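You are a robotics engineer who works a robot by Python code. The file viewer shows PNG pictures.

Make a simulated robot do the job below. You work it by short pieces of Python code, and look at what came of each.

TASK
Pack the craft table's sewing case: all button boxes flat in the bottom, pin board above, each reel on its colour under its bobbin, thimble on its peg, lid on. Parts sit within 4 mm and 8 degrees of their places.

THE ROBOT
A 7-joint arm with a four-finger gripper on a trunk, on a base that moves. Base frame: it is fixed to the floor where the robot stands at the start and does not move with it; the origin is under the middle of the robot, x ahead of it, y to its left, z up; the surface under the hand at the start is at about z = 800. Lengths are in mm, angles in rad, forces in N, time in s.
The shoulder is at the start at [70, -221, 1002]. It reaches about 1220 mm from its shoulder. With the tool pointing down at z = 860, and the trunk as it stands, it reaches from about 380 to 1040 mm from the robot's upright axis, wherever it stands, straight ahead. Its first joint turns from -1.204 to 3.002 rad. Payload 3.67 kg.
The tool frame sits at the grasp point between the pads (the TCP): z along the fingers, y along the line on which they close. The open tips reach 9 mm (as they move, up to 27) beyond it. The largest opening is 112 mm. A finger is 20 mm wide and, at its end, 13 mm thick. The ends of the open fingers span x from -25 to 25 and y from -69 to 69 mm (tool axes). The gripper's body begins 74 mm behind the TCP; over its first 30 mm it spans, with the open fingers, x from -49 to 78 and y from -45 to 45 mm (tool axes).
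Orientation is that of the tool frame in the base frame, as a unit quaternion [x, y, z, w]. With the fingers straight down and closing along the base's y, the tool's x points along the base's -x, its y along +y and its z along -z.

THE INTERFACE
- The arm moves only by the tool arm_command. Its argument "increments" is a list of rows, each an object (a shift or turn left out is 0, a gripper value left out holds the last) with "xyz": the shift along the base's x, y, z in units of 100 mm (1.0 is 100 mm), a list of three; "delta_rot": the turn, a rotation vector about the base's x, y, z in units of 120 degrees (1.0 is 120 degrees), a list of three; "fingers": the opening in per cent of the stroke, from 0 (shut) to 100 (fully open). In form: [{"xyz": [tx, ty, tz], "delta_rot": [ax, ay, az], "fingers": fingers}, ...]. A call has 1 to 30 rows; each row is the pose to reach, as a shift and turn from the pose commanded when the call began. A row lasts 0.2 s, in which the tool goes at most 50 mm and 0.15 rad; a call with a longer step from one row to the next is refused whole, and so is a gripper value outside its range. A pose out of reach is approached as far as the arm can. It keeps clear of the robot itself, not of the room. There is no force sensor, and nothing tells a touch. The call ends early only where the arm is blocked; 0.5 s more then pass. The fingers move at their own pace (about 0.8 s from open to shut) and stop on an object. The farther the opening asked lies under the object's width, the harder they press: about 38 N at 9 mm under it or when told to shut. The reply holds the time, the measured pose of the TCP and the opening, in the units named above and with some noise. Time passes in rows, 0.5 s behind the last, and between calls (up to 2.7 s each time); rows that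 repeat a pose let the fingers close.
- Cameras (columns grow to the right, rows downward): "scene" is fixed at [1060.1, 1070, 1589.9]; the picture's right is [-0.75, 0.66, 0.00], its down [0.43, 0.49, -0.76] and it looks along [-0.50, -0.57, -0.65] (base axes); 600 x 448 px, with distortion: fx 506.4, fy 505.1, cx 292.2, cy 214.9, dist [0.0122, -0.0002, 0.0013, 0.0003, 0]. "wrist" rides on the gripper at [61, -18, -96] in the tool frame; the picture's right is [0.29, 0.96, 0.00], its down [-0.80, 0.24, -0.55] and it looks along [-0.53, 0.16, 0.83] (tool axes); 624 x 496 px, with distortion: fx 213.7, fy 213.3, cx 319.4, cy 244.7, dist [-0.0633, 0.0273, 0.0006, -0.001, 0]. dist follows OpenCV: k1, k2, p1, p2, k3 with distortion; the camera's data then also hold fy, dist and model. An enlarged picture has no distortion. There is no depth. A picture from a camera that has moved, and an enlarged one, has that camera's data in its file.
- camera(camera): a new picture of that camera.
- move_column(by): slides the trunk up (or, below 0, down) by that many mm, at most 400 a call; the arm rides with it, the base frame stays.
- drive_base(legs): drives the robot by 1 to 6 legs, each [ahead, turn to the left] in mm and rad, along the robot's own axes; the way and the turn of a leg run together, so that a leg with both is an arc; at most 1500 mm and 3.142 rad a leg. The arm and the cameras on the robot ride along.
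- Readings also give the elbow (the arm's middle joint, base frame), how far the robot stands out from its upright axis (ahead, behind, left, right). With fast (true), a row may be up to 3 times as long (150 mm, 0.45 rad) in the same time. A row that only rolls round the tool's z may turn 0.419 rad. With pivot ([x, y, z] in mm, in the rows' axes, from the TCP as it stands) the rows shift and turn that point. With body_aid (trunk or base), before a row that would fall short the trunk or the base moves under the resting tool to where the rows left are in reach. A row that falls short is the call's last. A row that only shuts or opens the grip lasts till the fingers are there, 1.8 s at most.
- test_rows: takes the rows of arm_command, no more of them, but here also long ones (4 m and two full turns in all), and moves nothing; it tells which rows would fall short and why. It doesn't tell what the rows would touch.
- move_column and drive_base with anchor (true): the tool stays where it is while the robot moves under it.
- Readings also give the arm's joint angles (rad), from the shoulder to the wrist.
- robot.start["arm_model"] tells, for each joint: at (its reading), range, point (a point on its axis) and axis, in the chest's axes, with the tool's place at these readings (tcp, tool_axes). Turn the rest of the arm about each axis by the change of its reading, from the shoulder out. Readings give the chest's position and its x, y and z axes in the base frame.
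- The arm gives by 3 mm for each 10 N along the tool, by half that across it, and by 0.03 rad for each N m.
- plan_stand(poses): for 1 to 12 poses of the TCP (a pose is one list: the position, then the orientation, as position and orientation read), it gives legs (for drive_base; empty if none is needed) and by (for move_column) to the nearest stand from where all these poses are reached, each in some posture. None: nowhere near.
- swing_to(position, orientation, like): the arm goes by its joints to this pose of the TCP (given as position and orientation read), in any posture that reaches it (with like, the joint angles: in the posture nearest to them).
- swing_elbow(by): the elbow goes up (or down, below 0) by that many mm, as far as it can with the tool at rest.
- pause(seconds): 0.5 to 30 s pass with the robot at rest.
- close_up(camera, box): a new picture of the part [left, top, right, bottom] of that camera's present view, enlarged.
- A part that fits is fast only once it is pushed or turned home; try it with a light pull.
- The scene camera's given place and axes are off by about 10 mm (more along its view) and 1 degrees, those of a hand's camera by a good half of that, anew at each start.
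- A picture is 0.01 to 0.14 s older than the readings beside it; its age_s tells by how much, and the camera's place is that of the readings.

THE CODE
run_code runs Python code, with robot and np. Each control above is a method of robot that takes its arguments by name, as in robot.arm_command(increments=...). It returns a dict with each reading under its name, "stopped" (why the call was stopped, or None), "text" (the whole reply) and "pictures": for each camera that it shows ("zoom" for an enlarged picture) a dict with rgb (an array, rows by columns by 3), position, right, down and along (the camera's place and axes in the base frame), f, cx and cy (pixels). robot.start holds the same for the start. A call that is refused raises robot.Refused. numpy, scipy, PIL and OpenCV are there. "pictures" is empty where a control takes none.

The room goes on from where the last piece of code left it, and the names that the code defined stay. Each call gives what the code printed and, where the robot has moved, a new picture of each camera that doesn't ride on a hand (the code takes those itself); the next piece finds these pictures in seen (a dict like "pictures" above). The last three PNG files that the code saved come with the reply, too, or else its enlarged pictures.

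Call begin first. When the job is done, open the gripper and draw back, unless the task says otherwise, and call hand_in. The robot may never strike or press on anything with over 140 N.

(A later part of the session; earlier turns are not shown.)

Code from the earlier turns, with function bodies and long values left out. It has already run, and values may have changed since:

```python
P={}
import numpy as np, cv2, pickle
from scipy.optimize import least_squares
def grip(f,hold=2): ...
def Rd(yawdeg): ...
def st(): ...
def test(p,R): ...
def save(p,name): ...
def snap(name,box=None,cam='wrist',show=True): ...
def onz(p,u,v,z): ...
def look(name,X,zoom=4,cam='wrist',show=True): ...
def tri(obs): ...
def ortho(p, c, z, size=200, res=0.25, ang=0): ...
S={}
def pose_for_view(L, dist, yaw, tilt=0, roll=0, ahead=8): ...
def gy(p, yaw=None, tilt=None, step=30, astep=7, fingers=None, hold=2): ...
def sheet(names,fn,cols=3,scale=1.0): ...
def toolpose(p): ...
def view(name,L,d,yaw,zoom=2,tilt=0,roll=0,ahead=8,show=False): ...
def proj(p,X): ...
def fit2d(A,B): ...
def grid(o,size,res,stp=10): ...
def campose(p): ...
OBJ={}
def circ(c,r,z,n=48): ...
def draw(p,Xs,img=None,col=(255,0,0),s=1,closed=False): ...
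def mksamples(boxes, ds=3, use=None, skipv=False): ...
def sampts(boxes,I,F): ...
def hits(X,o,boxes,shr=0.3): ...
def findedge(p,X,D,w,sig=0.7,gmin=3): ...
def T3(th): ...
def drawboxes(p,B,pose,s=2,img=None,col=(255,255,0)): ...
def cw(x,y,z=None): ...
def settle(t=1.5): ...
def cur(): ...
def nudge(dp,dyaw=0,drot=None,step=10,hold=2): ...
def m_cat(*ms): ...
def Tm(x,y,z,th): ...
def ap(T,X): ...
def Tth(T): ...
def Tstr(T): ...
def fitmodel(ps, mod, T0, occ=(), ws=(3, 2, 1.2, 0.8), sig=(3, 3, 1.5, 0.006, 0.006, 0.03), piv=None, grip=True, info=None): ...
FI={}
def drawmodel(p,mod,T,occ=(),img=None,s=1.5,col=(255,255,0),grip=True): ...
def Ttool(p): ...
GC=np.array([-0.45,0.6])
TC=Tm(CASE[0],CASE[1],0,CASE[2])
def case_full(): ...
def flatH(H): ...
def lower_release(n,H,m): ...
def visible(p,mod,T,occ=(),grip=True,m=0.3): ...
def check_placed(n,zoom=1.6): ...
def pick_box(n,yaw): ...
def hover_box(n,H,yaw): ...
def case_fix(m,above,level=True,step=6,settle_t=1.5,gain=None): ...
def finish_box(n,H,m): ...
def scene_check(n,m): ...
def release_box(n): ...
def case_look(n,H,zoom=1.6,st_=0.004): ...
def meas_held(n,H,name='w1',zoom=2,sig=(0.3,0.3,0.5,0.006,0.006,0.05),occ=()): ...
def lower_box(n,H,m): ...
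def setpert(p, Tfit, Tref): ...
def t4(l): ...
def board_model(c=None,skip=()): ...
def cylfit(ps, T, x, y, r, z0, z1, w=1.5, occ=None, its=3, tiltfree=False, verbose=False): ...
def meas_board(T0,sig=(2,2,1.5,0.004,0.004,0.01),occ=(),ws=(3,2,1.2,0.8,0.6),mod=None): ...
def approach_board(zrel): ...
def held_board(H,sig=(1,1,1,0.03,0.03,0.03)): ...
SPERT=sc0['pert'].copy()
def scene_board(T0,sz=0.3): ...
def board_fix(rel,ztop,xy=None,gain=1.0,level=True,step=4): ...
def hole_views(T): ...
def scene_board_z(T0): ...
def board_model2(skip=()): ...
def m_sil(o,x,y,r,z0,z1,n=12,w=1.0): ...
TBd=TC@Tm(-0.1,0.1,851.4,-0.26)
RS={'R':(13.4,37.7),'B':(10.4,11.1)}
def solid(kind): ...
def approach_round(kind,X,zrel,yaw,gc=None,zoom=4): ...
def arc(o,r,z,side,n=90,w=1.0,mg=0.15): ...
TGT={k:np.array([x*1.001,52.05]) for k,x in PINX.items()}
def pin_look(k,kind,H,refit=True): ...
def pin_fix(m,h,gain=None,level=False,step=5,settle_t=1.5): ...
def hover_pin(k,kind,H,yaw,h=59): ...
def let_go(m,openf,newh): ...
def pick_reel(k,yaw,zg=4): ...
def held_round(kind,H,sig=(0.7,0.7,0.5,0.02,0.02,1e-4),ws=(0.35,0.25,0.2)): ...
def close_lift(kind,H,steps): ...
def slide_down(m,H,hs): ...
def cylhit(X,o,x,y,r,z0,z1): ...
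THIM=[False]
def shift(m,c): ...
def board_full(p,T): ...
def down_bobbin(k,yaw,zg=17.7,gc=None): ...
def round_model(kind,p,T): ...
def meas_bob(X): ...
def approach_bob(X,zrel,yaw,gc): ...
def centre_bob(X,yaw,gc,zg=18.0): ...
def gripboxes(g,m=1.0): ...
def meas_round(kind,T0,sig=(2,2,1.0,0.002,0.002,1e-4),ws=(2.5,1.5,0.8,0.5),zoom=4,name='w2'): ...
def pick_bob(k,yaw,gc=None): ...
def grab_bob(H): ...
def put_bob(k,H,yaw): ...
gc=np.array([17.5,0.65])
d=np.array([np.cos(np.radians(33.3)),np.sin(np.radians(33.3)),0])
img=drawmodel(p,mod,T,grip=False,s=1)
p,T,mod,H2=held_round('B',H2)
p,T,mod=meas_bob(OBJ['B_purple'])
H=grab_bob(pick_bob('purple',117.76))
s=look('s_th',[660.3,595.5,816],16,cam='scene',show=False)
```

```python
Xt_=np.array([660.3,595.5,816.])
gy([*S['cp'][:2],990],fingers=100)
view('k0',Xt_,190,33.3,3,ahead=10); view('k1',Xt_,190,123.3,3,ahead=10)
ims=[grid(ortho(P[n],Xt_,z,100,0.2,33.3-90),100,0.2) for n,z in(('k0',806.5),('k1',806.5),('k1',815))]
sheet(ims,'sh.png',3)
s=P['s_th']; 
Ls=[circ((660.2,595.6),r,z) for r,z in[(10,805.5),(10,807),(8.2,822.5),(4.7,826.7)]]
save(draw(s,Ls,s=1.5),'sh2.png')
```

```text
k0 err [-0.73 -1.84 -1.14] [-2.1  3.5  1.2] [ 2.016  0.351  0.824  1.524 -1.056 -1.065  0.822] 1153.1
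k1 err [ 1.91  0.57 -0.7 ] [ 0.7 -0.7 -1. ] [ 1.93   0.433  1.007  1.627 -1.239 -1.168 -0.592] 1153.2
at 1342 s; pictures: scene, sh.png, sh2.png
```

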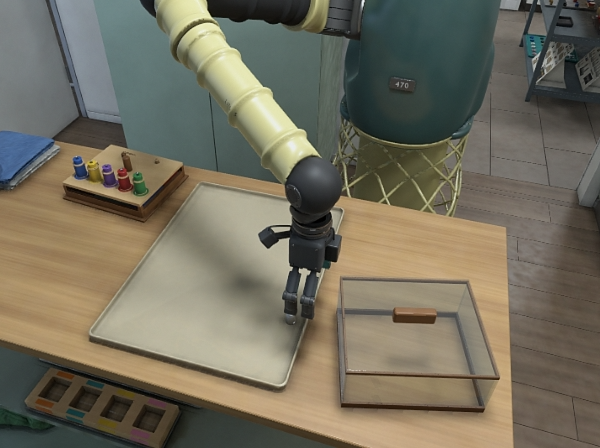

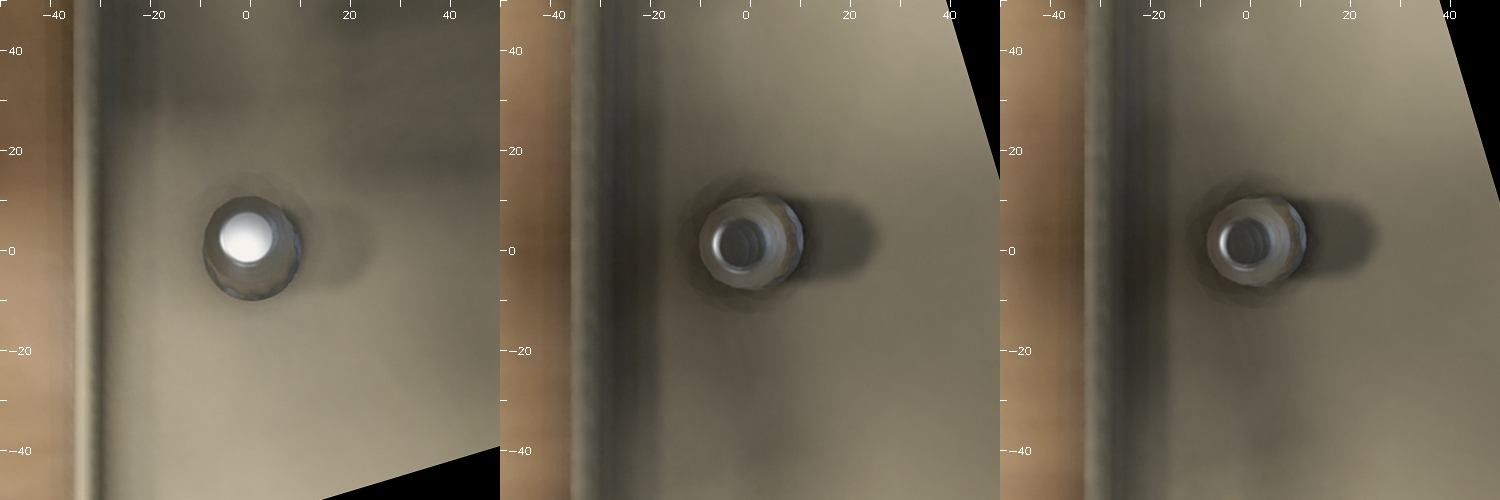

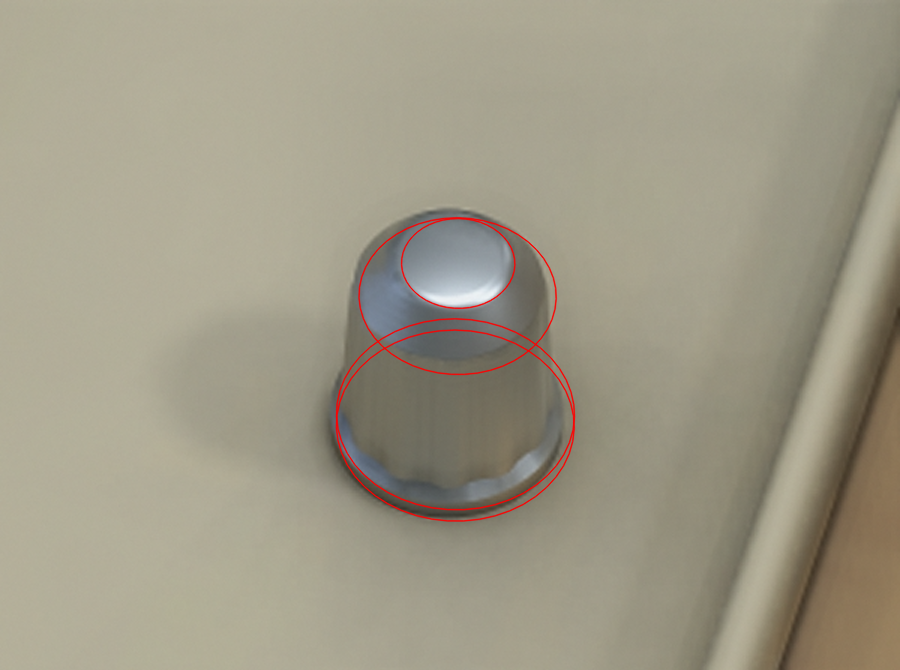

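```python
st(); print(toolpose(P['k0'])[0],toolpose(P['k1'])[0])
nudge([0,0,130],step=15); settle(1)
s=snap('s_lid2',[320,265,510,420],cam='scene',show=False); s0=P['s_lid']
Ll=np.array([565,800,880.])
for i,(yaw,d,ah) in enumerate([(123,300,20),(33,300,20),(-40,300,20)]):
    p,R=pose_for_view(Ll,d,yaw,0,0,ah); print(p.round(),test(p,R) if i==0 else '')
sheet([s0['rgb'],s['rgb']],'sh.png',2,1.3)
```

```text
p [636.1 615.3 907.1] cmd [637.1 615.4 907.1] yaw 123.38 z [-0.001 -0.002 -1.   ] gap 112.2 q [ 1.93   0.433  1.007  1.627 -1.239 -1.168 -0.592] elb [594.3, 170.0, 1306.8]
[679.467 616.896 905.977] [638.966 615.971 906.409]
[ 595.  775. 1066.] every row is in reach
[ 540.  770. 1066.] 
[ 529.  815. 1066.]
at 1345 s; pictures: scene, sh.png
```

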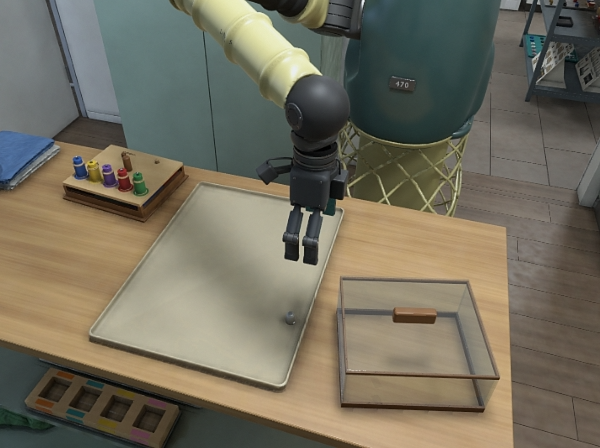

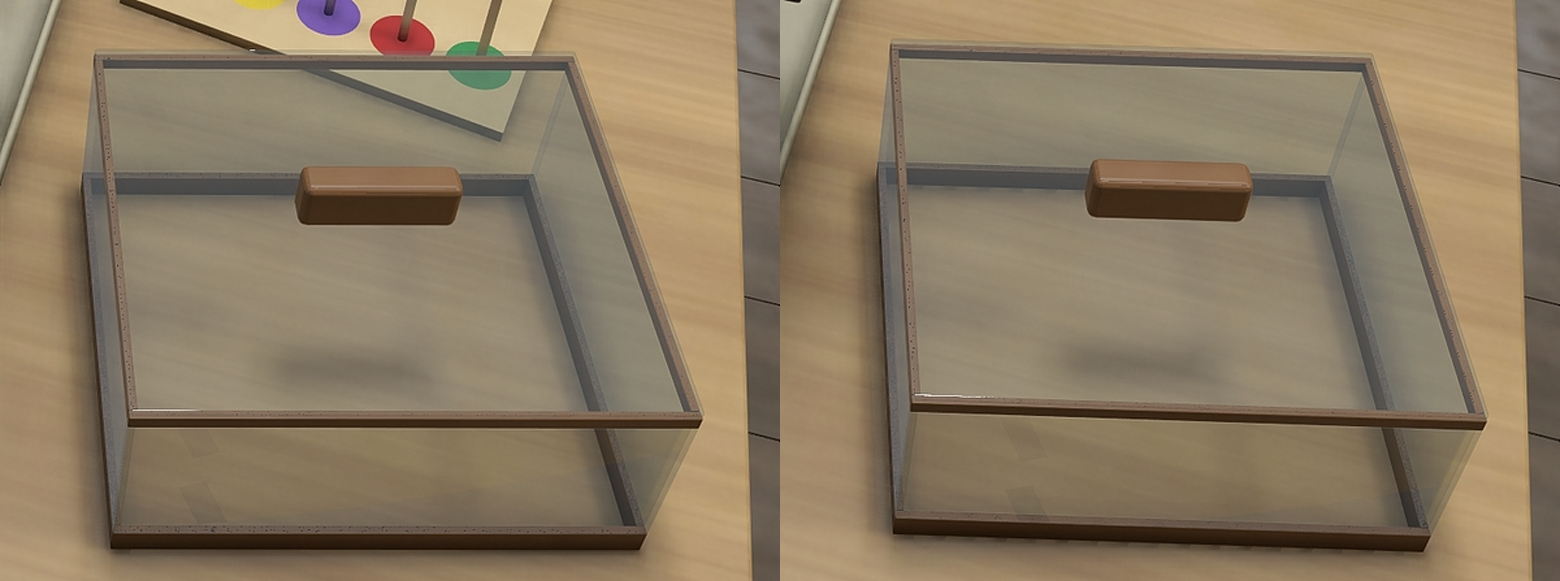

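```python
gy([*S['cp'][:2],1070],step=20)
Ll=np.array([560,805,870.])
for i,(yaw,d,ah) in enumerate([(123,320,16),(33,320,16),(-40,320,16)]):
    view('l%d'%i,Ll,d,yaw,1.6,ahead=ah)
sheet(['l0','l1','l2'],'sh.png',2)
```

```text
l0 err [ 1.27 -0.61 -0.21] [ 2.9 -3.  -2.7] [ 2.018  0.126  1.164  1.269 -1.04  -1.401 -0.607] 1152.5
l1 err [ 1.11  0.23 -0.27] [-0.6 -3.6 -3.7] [ 2.187  0.042  0.929  1.349 -0.789 -1.234  0.915] 1154.3
l2 err [-0.92 -0.1  -0.9 ] [ 3.   4.2 -0.4] [ 2.285 -0.117  0.712  1.276 -0.496 -1.148  2.026] 1153.6
at 1359 s; pictures: scene, sh.png
```

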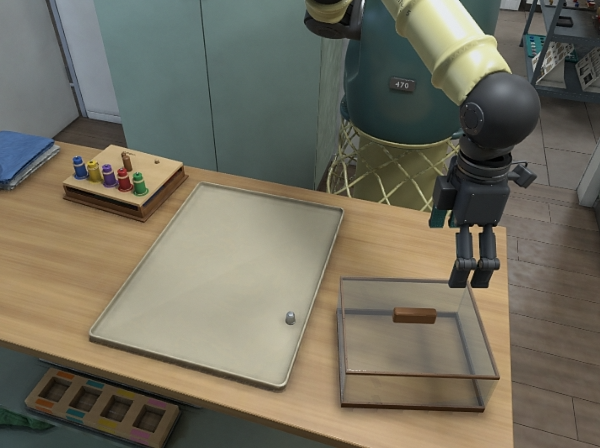

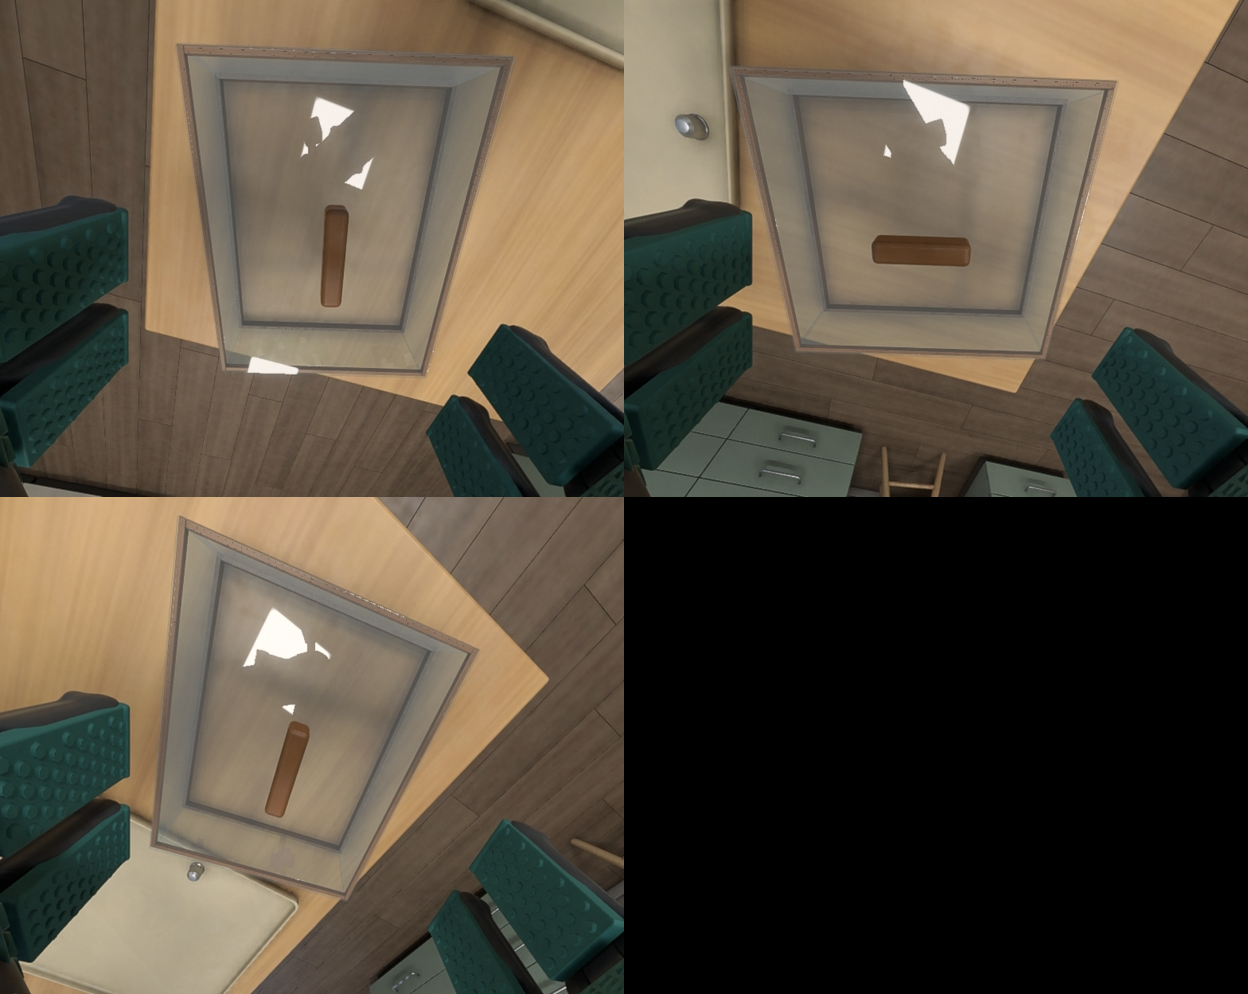

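```python
Ls_=[P['l0'],P['l1'],P['l2']]; s=P['s_lid2']; off=[(0,0),(624,0),(0,497)]
def t3(l,sc=None):
    ob=[(Ls_[i],u-off[i][0],v-off[i][1]) for i,(u,v) in enumerate(l) if u is not None]
    if sc: ob.append((s,(sc[0]-780)/1.3,sc[1]/1.3))
    return tri(ob)
top=[t3([(513,58),(731,67),(151,847)],(891,42)),t3([(177,44),(795,351),(347,899)],(911,402)),t3([(221,372),(1046,358),(478,650)],(1486,421)),t3([(426,376),(1117,81),(180,516)],(1372,57))]
for q in top: print(q[0],np.round(q[1],1))
c4=np.array([q[0] for q in top]); print([np.linalg.norm(c4[i]-c4[i-1]).round(1) for i in range(4)])
t,th,e=fit2d(np.array([[118,-101],[118,101],[-118,101],[-118,-101.]]),c4[:,:2]); print(t,th,e)
TL=Tm(*t,0,th)
for uv in[(893,533),(1425,551)]: print(ap(np.linalg.inv(TL),onz(s,(uv[0]-780)/1.3,uv[1]/1.3,801)))
print(ap(np.linalg.inv(TL),t3([(331,304),(967,255),(299,735)])[0]),ap(np.linalg.inv(TL),t3([(336,212),(875,254),(275,814)])[0]))
a=look('s3',ap(TL,[118,101,860]),6,cam='scene',show=False); b=look('s4',ap(TL,[0,0,925]),8,cam='scene',show=False); c=look('s5',ap(TL,[118,101,808]),12,cam='scene',show=False); d=look('s6',ap(TL,[118,101,912]),12,cam='scene',show=False)
sheet([a['rgb'],b['rgb'],c['rgb'],d['rgb']],'sh.png',2,1.2)
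```

```text
[576.277 635.45  905.22 ] [0.6 0.9 0.7 0.6]
[709.771 782.091 903.837] [0.9 2.  1.7 0.2]
[536.351 938.685 904.92 ] [0.8 0.7 1.2 0.8]
[403.164 790.952 904.536] [2.  1.5 0.5 0.8]
[np.float64(232.7), np.float64(198.3), np.float64(233.7), np.float64(198.9)]
[556.391 786.795] -42.07745016469245 2.6980212368303
[116.716  98.779 801.   ]
[-117.878   98.914  801.   ]
[-31.377  -0.149 932.912] [ 32.89    0.975 930.733]
at 1359 s; pictures: sh.png
```

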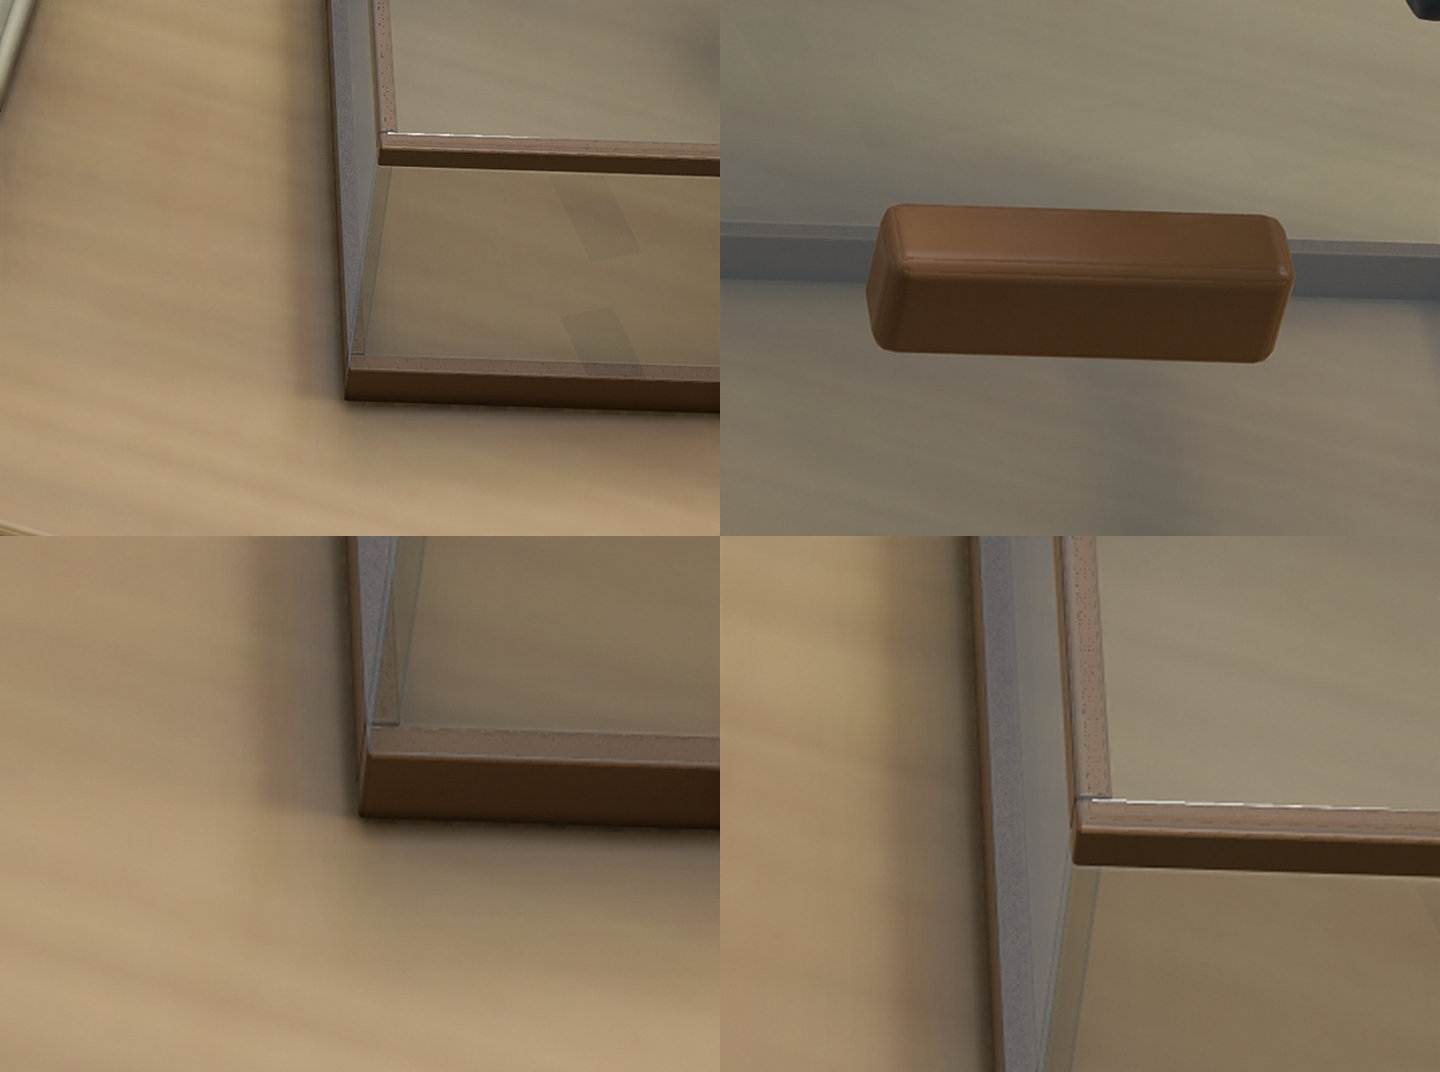

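```python
RS['T']=(9.9,21.7); _rm=round_model
def round_model(kind,p,T):
    if kind!='T': return _rm(kind,p,T)
    o=ap(np.linalg.inv(T),campose(p)[0])
    return dict(m=m_cat(arc(o,9.85,-21.2,'near',mg=0.1),arc(o,8.15,-3.7,'far',mg=0.3)),B=[])
def meas_th(X): return meas_round('T',Tm(X[0],X[1],827.2,0),sig=(2,2,0.15,0.002,0.002,1e-4),ws=(2.5,1.5,0.8,0.4,0.3))
yaw=123.3; X=np.array([660.6,595.3,827.2])
gy([*S['cp'][:2],1070],fingers=27); gy([*X[:2],1070],yaw); gy([*X[:2],885],yaw,step=15); settle(2)
for zrel in(40,18):
    p,T,mod=meas_th(X); X=T[:3,3]; t,R=toolpose(p); Rw=Rd(yaw); dp=X-Rw.apply([*GC,zrel])-t; dr=(Rw*R.inv()).as_rotvec()
    print(X,FI,dp); assert np.abs(dp[:2]).max()<4; nudge(dp,drot=dr*(np.linalg.norm(dr)>0.005),step=8); settle(1.5)
p,T,mod=meas_th(X); print(T[:3,3],(np.linalg.inv(Ttool(p))@T)[:3,3],FI)
s=look('s1',X,8,cam='scene',show=False)
sheet([drawmodel(p,mod,T,grip=False),cv2.resize(s['rgb'],None,fx=1.5,fy=1.5)],'sh.png',2)
```

```text
[661.391 594.42  827.194] {'n': 45, 'inl': 40, 'med': 0.07, 'sd': array([0.07, 0.07, 0.15, 1.97, 1.97, 0.1 ])} [  0.101   0.617 -16.565]
[660.813 594.686 827.184] {'n': 50, 'inl': 38, 'med': 0.09, 'sd': array([0.06, 0.06, 0.15, 1.96, 1.97, 0.1 ])} [  0.131  -0.319 -21.923]
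[660.246 595.242 827.009] [ 0.302  0.674 18.758] {'n': 84, 'inl': 30, 'med': 0.92, 'sd': array([0.08, 0.07, 0.14, 1.92, 1.93, 0.1 ])}
at 1376 s; pictures: scene, sh.png
```

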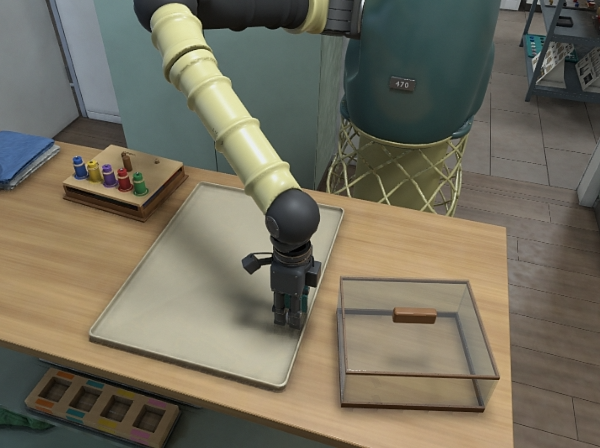

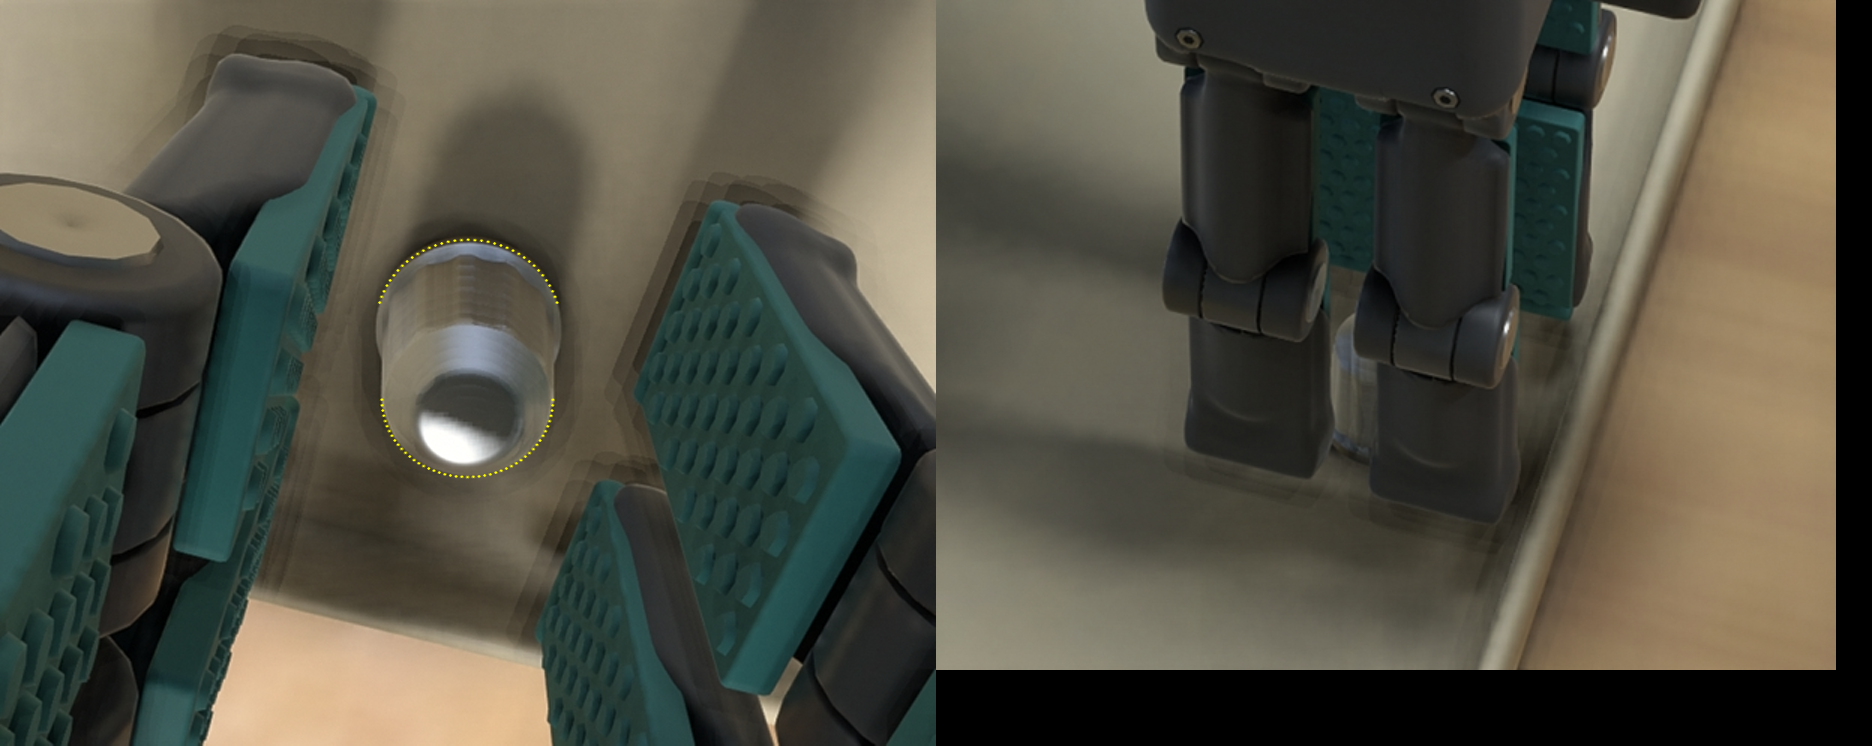

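```python
nudge(toolpose(p)[1].apply([0.5,0,9.0]),step=3); settle(1.5)
p,T,mod=meas_th(T[:3,3]); H=np.linalg.inv(Ttool(p))@T; print(Tstr(H),FI)
assert np.abs(H[:2,3]-GC).max()<1.3
for f in(18,13,9): grip(f,3); print(S['gap'],end=' ')
nudge([0,0,30],step=6); settle(1)
H=flatH(H); H[:2,3]=[-0.43,0.71]
p,T,mod,H2=held_round('T',H,sig=(0.15,0.15,0.6,0.01,0.01,1e-4),ws=(0.8,0.5,0.3)); print(Tstr(H2),FI,S['gap'])
s=look('s1',T[:3,3]-[0,0,10],8,cam='scene',show=False)
sheet([drawmodel(p,mod,T,grip=False),cv2.resize(s['rgb'],None,fx=1.5,fy=1.5)],'sh.png',2)
```

```text
xyz [0.09 0.47 9.57] th -56.93 tilt(mrad) [1.  2.6] {'n': 69, 'inl': 43, 'med': 0.33, 'sd': array([0.08, 0.07, 0.14, 1.95, 1.95, 0.1 ])}
20.4 15.7 15.7 xyz [-0.52  0.7   9.43] th -56.93 tilt(mrad) [12.   6.7] {'n': 25, 'inl': 16, 'med': 0.46, 'sd': array([0.13, 0.12, 0.27, 6.52, 9.18, 0.1 ])} 15.7
at 1385 s; pictures: scene, sh.png
```

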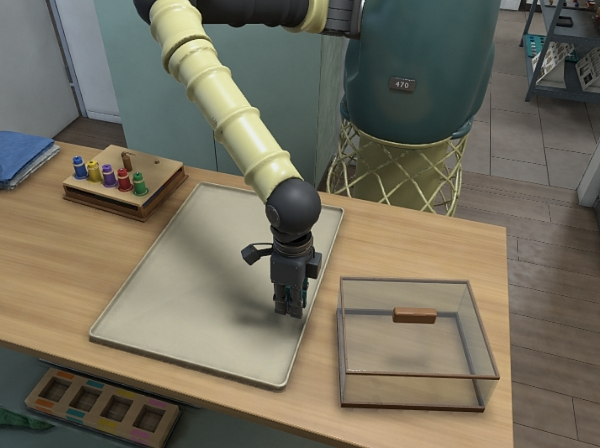

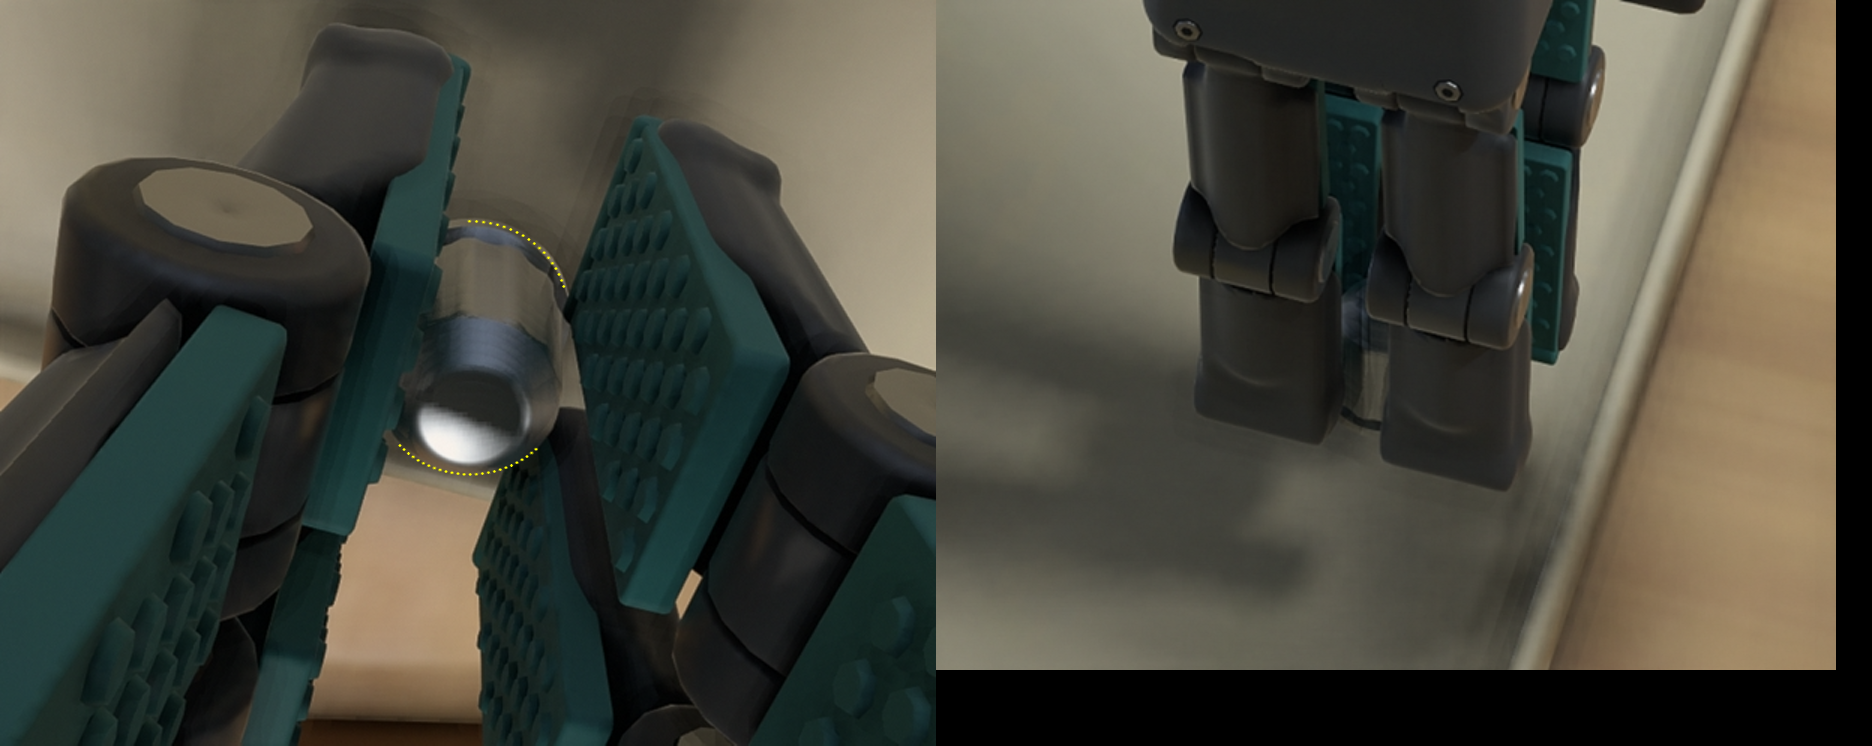

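```python
H[2,3]=9.5
_hr=held_round
def held_round(kind,H,**k):
    if kind=='T': k['sig']=(0.08,0.08,0.2,0.002,0.002,1e-4)
    return _hr(kind,H,**k)
nudge([0,0,110],step=15)
m=hover_pin('T','T',H,117.76,h=15.5)
```

```text
bottom err [ 0.65 -1.3 ] h 26.67 top err [ 0.73 -1.37] | part n43 H [-0.44  0.72  9.4 ] board n457/457 med 0.11 off [-0.42  1.27 -0.35] tilt [ 3.6 -3. ]
 bottom err [ 0.23 -0.  ] h 18.51 top err [ 0.29 -0.08] | part n42 H [-0.43  0.73  9.4 ] board n416/416 med 0.10 off [-0.72  2.04 -0.1 ] tilt [ 2.6 -3.5]
 bottom err [-0.   -0.27] h 15.74 top err [ 0.05 -0.36] | part n41 H [-0.43  0.74  9.39] board n402/402 med 0.10 off [ 0.2   1.62 -0.56] tilt [ 2.5 -4.2]
at 1403 s; pictures: scene, sh.png
```

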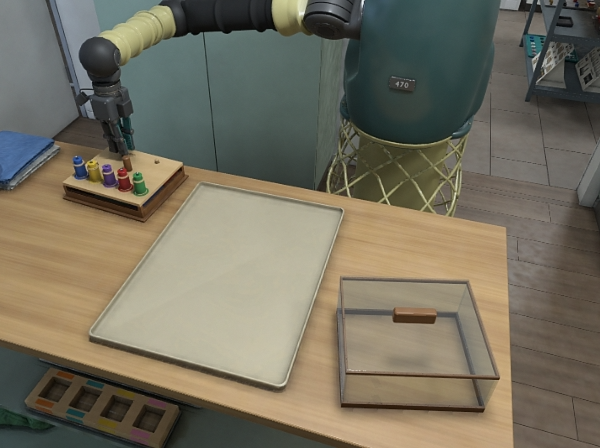

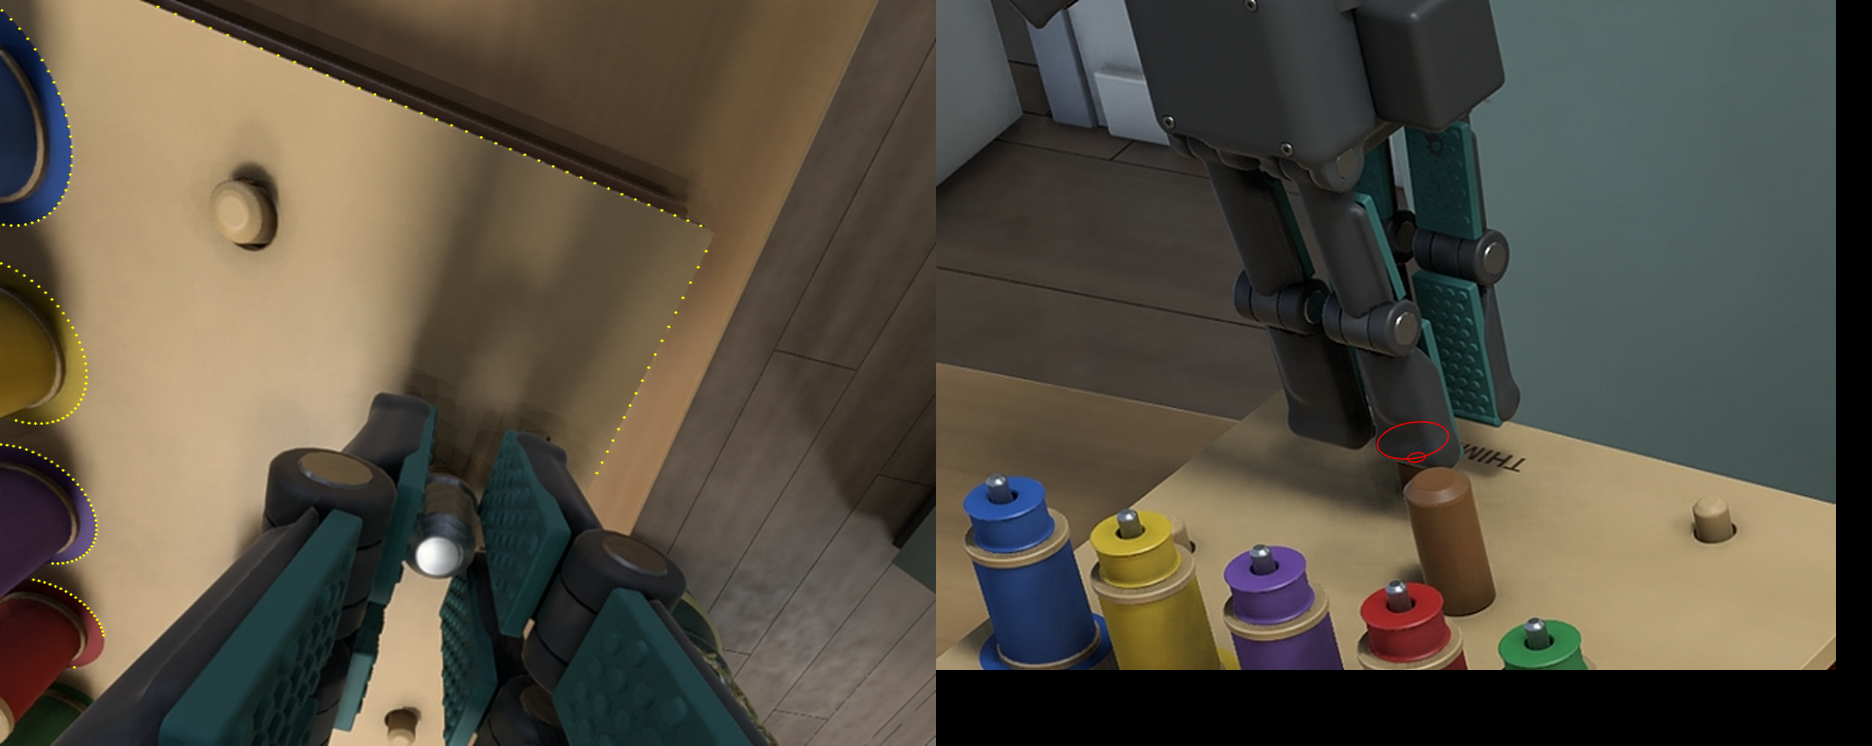

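```python
m=slide_down(m,H,(9,4,0.7))
grip(23,4); settle(0.5); nudge([0,0,25],step=6); nudge([0,0,70],step=12); settle(1.2); THIM[0]=True
s=look('s1',ap(TBd,[20,0,25]),6,cam='scene',show=False); s['pert']=SPERT
p=look('w1',ap(TBd,[*TGT['T'],10]),4,show=False); f0=snap('wf',show=False); T=fitmodel(f0,board_full(f0,TBd),TBd,sig=(2,2,1.0,0.003,0.003,0.006),piv=ap(TBd,[*TGT['T'],0]),ws=(3,2,1.2,0.8))
sheet([draw(p,[ap(T,circ(TGT['T'],9.9,0.5)),ap(T,circ(TGT['T'],4.7,21.7))],s=1.4),cv2.resize(s['rgb'],None,fx=1.5,fy=1.5)],'sh.png',2)
```

```text
bottom err [-0.24  0.05] h 8.98 top err [-0.19 -0.03] | part n45 H [-0.42  0.74  9.39] board n375/376 med 0.10 off [0.53 0.7  0.68] tilt [ 2.5 -3.8]
 bottom err [ 0.16 -0.01] h 4.32 top err [ 0.22 -0.09] | part n45 H [-0.42  0.74  9.41] board n363/363 med 0.11 off [ 0.05  0.47 -0.12] tilt [ 2.7 -3.9]
 bottom err [-0.1  -0.24] h 0.62 top err [-0.05 -0.33] | part n45 H [-0.43  0.73  9.44] board n343/343 med 0.10 off [ 0.95  0.7  -0.32] tilt [ 2.7 -4. ]
at 1416 s; pictures: scene, sh.png
```

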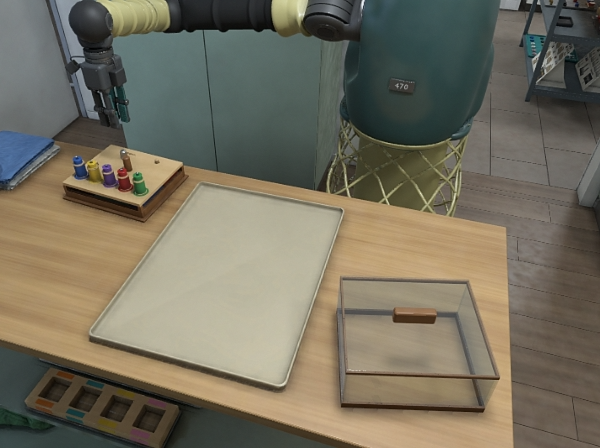

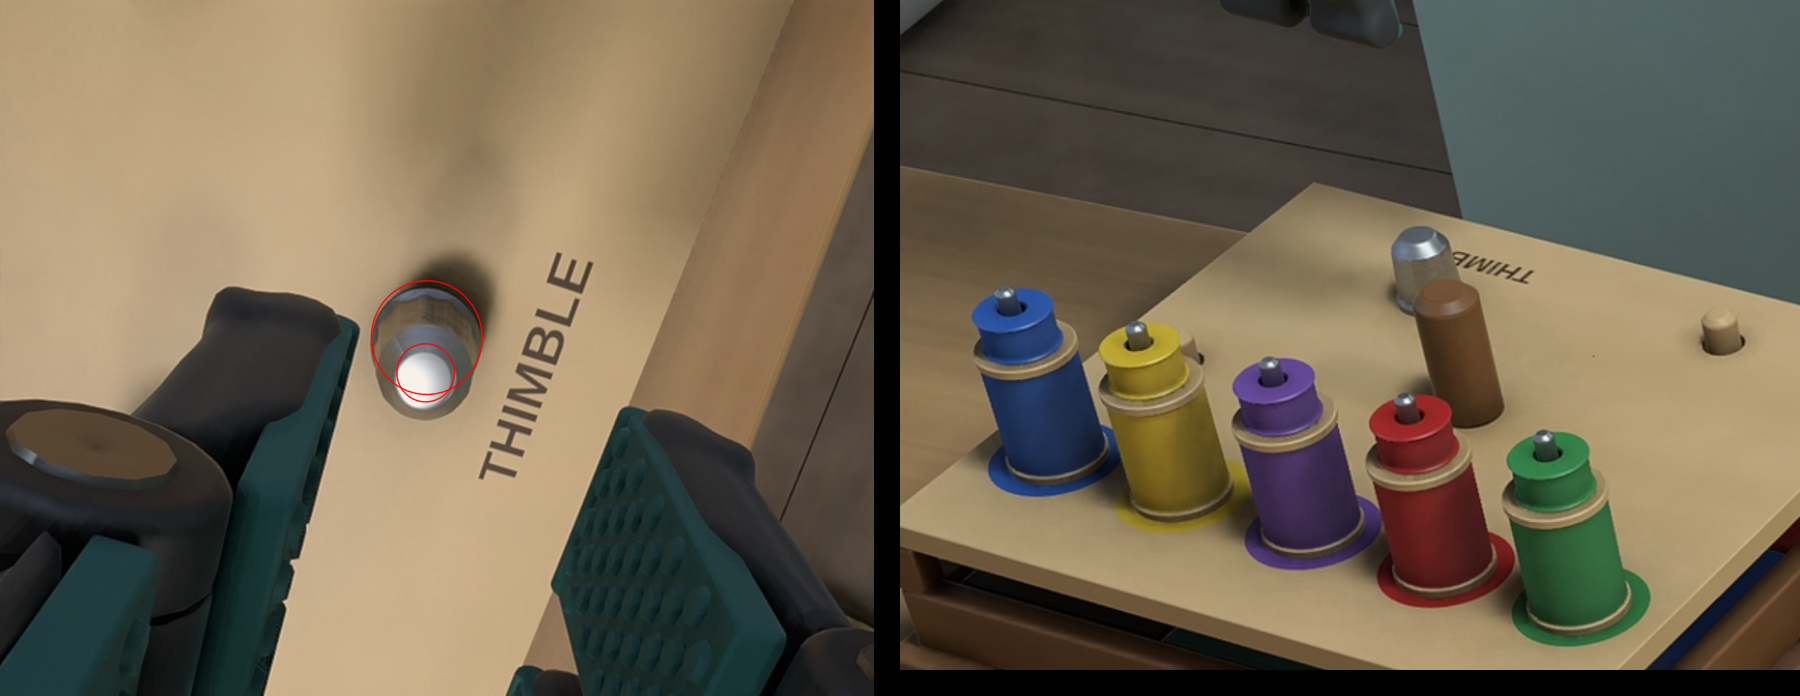

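```python
s0=look('s1',cw(0,0,850),4,cam='scene',show=False); s0['pert']=SPERT
Tsb=fitmodel(s0,board_full(s0,TBd),TBd,sig=(1,1,1,0.002,0.002,0.005),ws=(2,1.2,0.8)); print('board by scene',Tstr(np.linalg.inv(TC)@Tsb),FI)
s=look('s2',ap(TBd,[*TGT['T'],10]),16,cam='scene',show=False); s['pert']=SPERT
img=draw(s,[ap(Tsb,circ(TGT['T'],9.9,0.3)),ap(Tsb,circ(TGT['T'],4.7,21.7))],s=1.3)
LP=dict(A=117,B=100,w=4.5,z0=801,z1=812,z2=896,z3=903,hx=35,hy=8,h0=905,h1=931)
def lidboxes(c):
    A,B,w=c['A'],c['B'],c['w']; out=[]
    for za,zb in[(c['z0'],c['z1']),(c['z2'],c['z3'])]:
        out+=[[-A,-B+w,za,-A+w,B-w,zb],[A-w,-B+w,za,A,B-w,zb],[-A,-B,za,A,-B+w,zb],[-A,B-w,za,A,B,zb]]
    out.append([-c['hx'],-c['hy'],c['h0'],c['hx'],c['hy'],c['h1']]); return out
lk=list(LP); vn=['l0','l1','l2','s_lid2','s3','s4','s5','s6']; pi=[0,1,2,3,3,3,3,3]
xx=np.r_[TL[0,3],TL[1,3],Tth(TL),[LP[k] for k in lk],np.zeros(24)]; nc=3+len(lk)
for it,w in enumerate([3,2.5,2,1.5,1,0.8,0.6]):
    c=dict(zip(lk,xx[3:nc])); B=lidboxes(c); I,F,A=mksamples(B,4,skipv=True); M=T3(xx[2]); t=np.array([xx[0],xx[1],0]); data=[]
    for j,n in zip(pi,vn):
        p=P[n]; p['pert']=xx[nc+6*j:nc+6*j+6]; X=sampts(B,I,F); v=~hits(X,(campose(p)[0]-t)@M,B); sc=p['f']/np.linalg.norm(campose(p)[0]-[*t[:2],860])
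        uv,nr,g,ok=findedge(p,X[v]@M.T+t,np.eye(3)[A[v]]@M.T,max(1.5,w*sc))
        data.append((I[v][ok],F[v][ok],uv[ok],nr[ok],np.sqrt(np.minimum(g[ok],25)/25)/max(1,sc/2)))
    def rs(x):
        B=lidboxes(dict(zip(lk,x[3:nc]))); M=T3(x[2]); t=np.array([x[0],x[1],0]); out=[]
        for (j,n),(I_,F_,uv,nr,wt) in zip(zip(pi,vn),data):
            p=P[n]; p['pert']=x[nc+6*j:nc+6*j+6]
            if len(I_): out.append(((proj(p,sampts(B,I_,F_)@M.T+t)-uv)*nr).sum(1)*wt)
        out.append((x[nc:].reshape(-1,6)/np.array([.6,.6,.6,.001,.001,.001])).ravel()*0.5)
        return np.concatenate(out)
    g=least_squares(rs,xx,x_scale='jac',loss='cauchy',f_scale=0.5,max_nfev=15); xx=g.x; rs(xx)
print(xx[:3],{k:round(float(v),2) for k,v in zip(lk,xx[3:nc])},np.median(np.abs(g.fun)).round(3)); print(xx[nc:].reshape(-1,6)*[1,1,1,1e3,1e3,1e3])
LP=dict(zip(lk,xx[3:nc])); TL=Tm(xx[0],xx[1],0,xx[2])
sheet([img]+[drawboxes(P[n],lidboxes(LP),xx[:3],s=1.3) for n in('s4','s5','s6')],'sh.png',2); save(drawboxes(P['l0'],lidboxes(LP),xx[:3],s=2),'sh2.png')
```

```text
board by scene xyz [  0.21  -0.07 851.69] th -0.22 tilt(mrad) [ 0.6 -1.4] {'n': 371, 'inl': 369, 'med': 0.05, 'sd': array([0.23, 0.71, 0.48, 1.05, 1.08, 1.27])}
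[556.377 786.607 -42.105] {'A': 116.83, 'B': 99.85, 'w': 3.8, 'z0': 800.77, 'z1': 814.2, 'z2': 897.04, 'z3': 903.35, 'hx': 34.58, 'hy': 7.83, 'h0': 910.27, 'h1': 931.01} 0.089
[[-0.085  0.801  0.089 -0.546  0.22  -0.703]
 [-0.699 -0.424 -0.177 -1.174  0.909  0.728]
 [ 0.532 -0.024  0.177  0.37  -1.559  0.311]
 [ 0.084  0.019 -0.089  0.197 -0.537 -0.287]]
at 1416 s; pictures: sh.png, sh2.png
```

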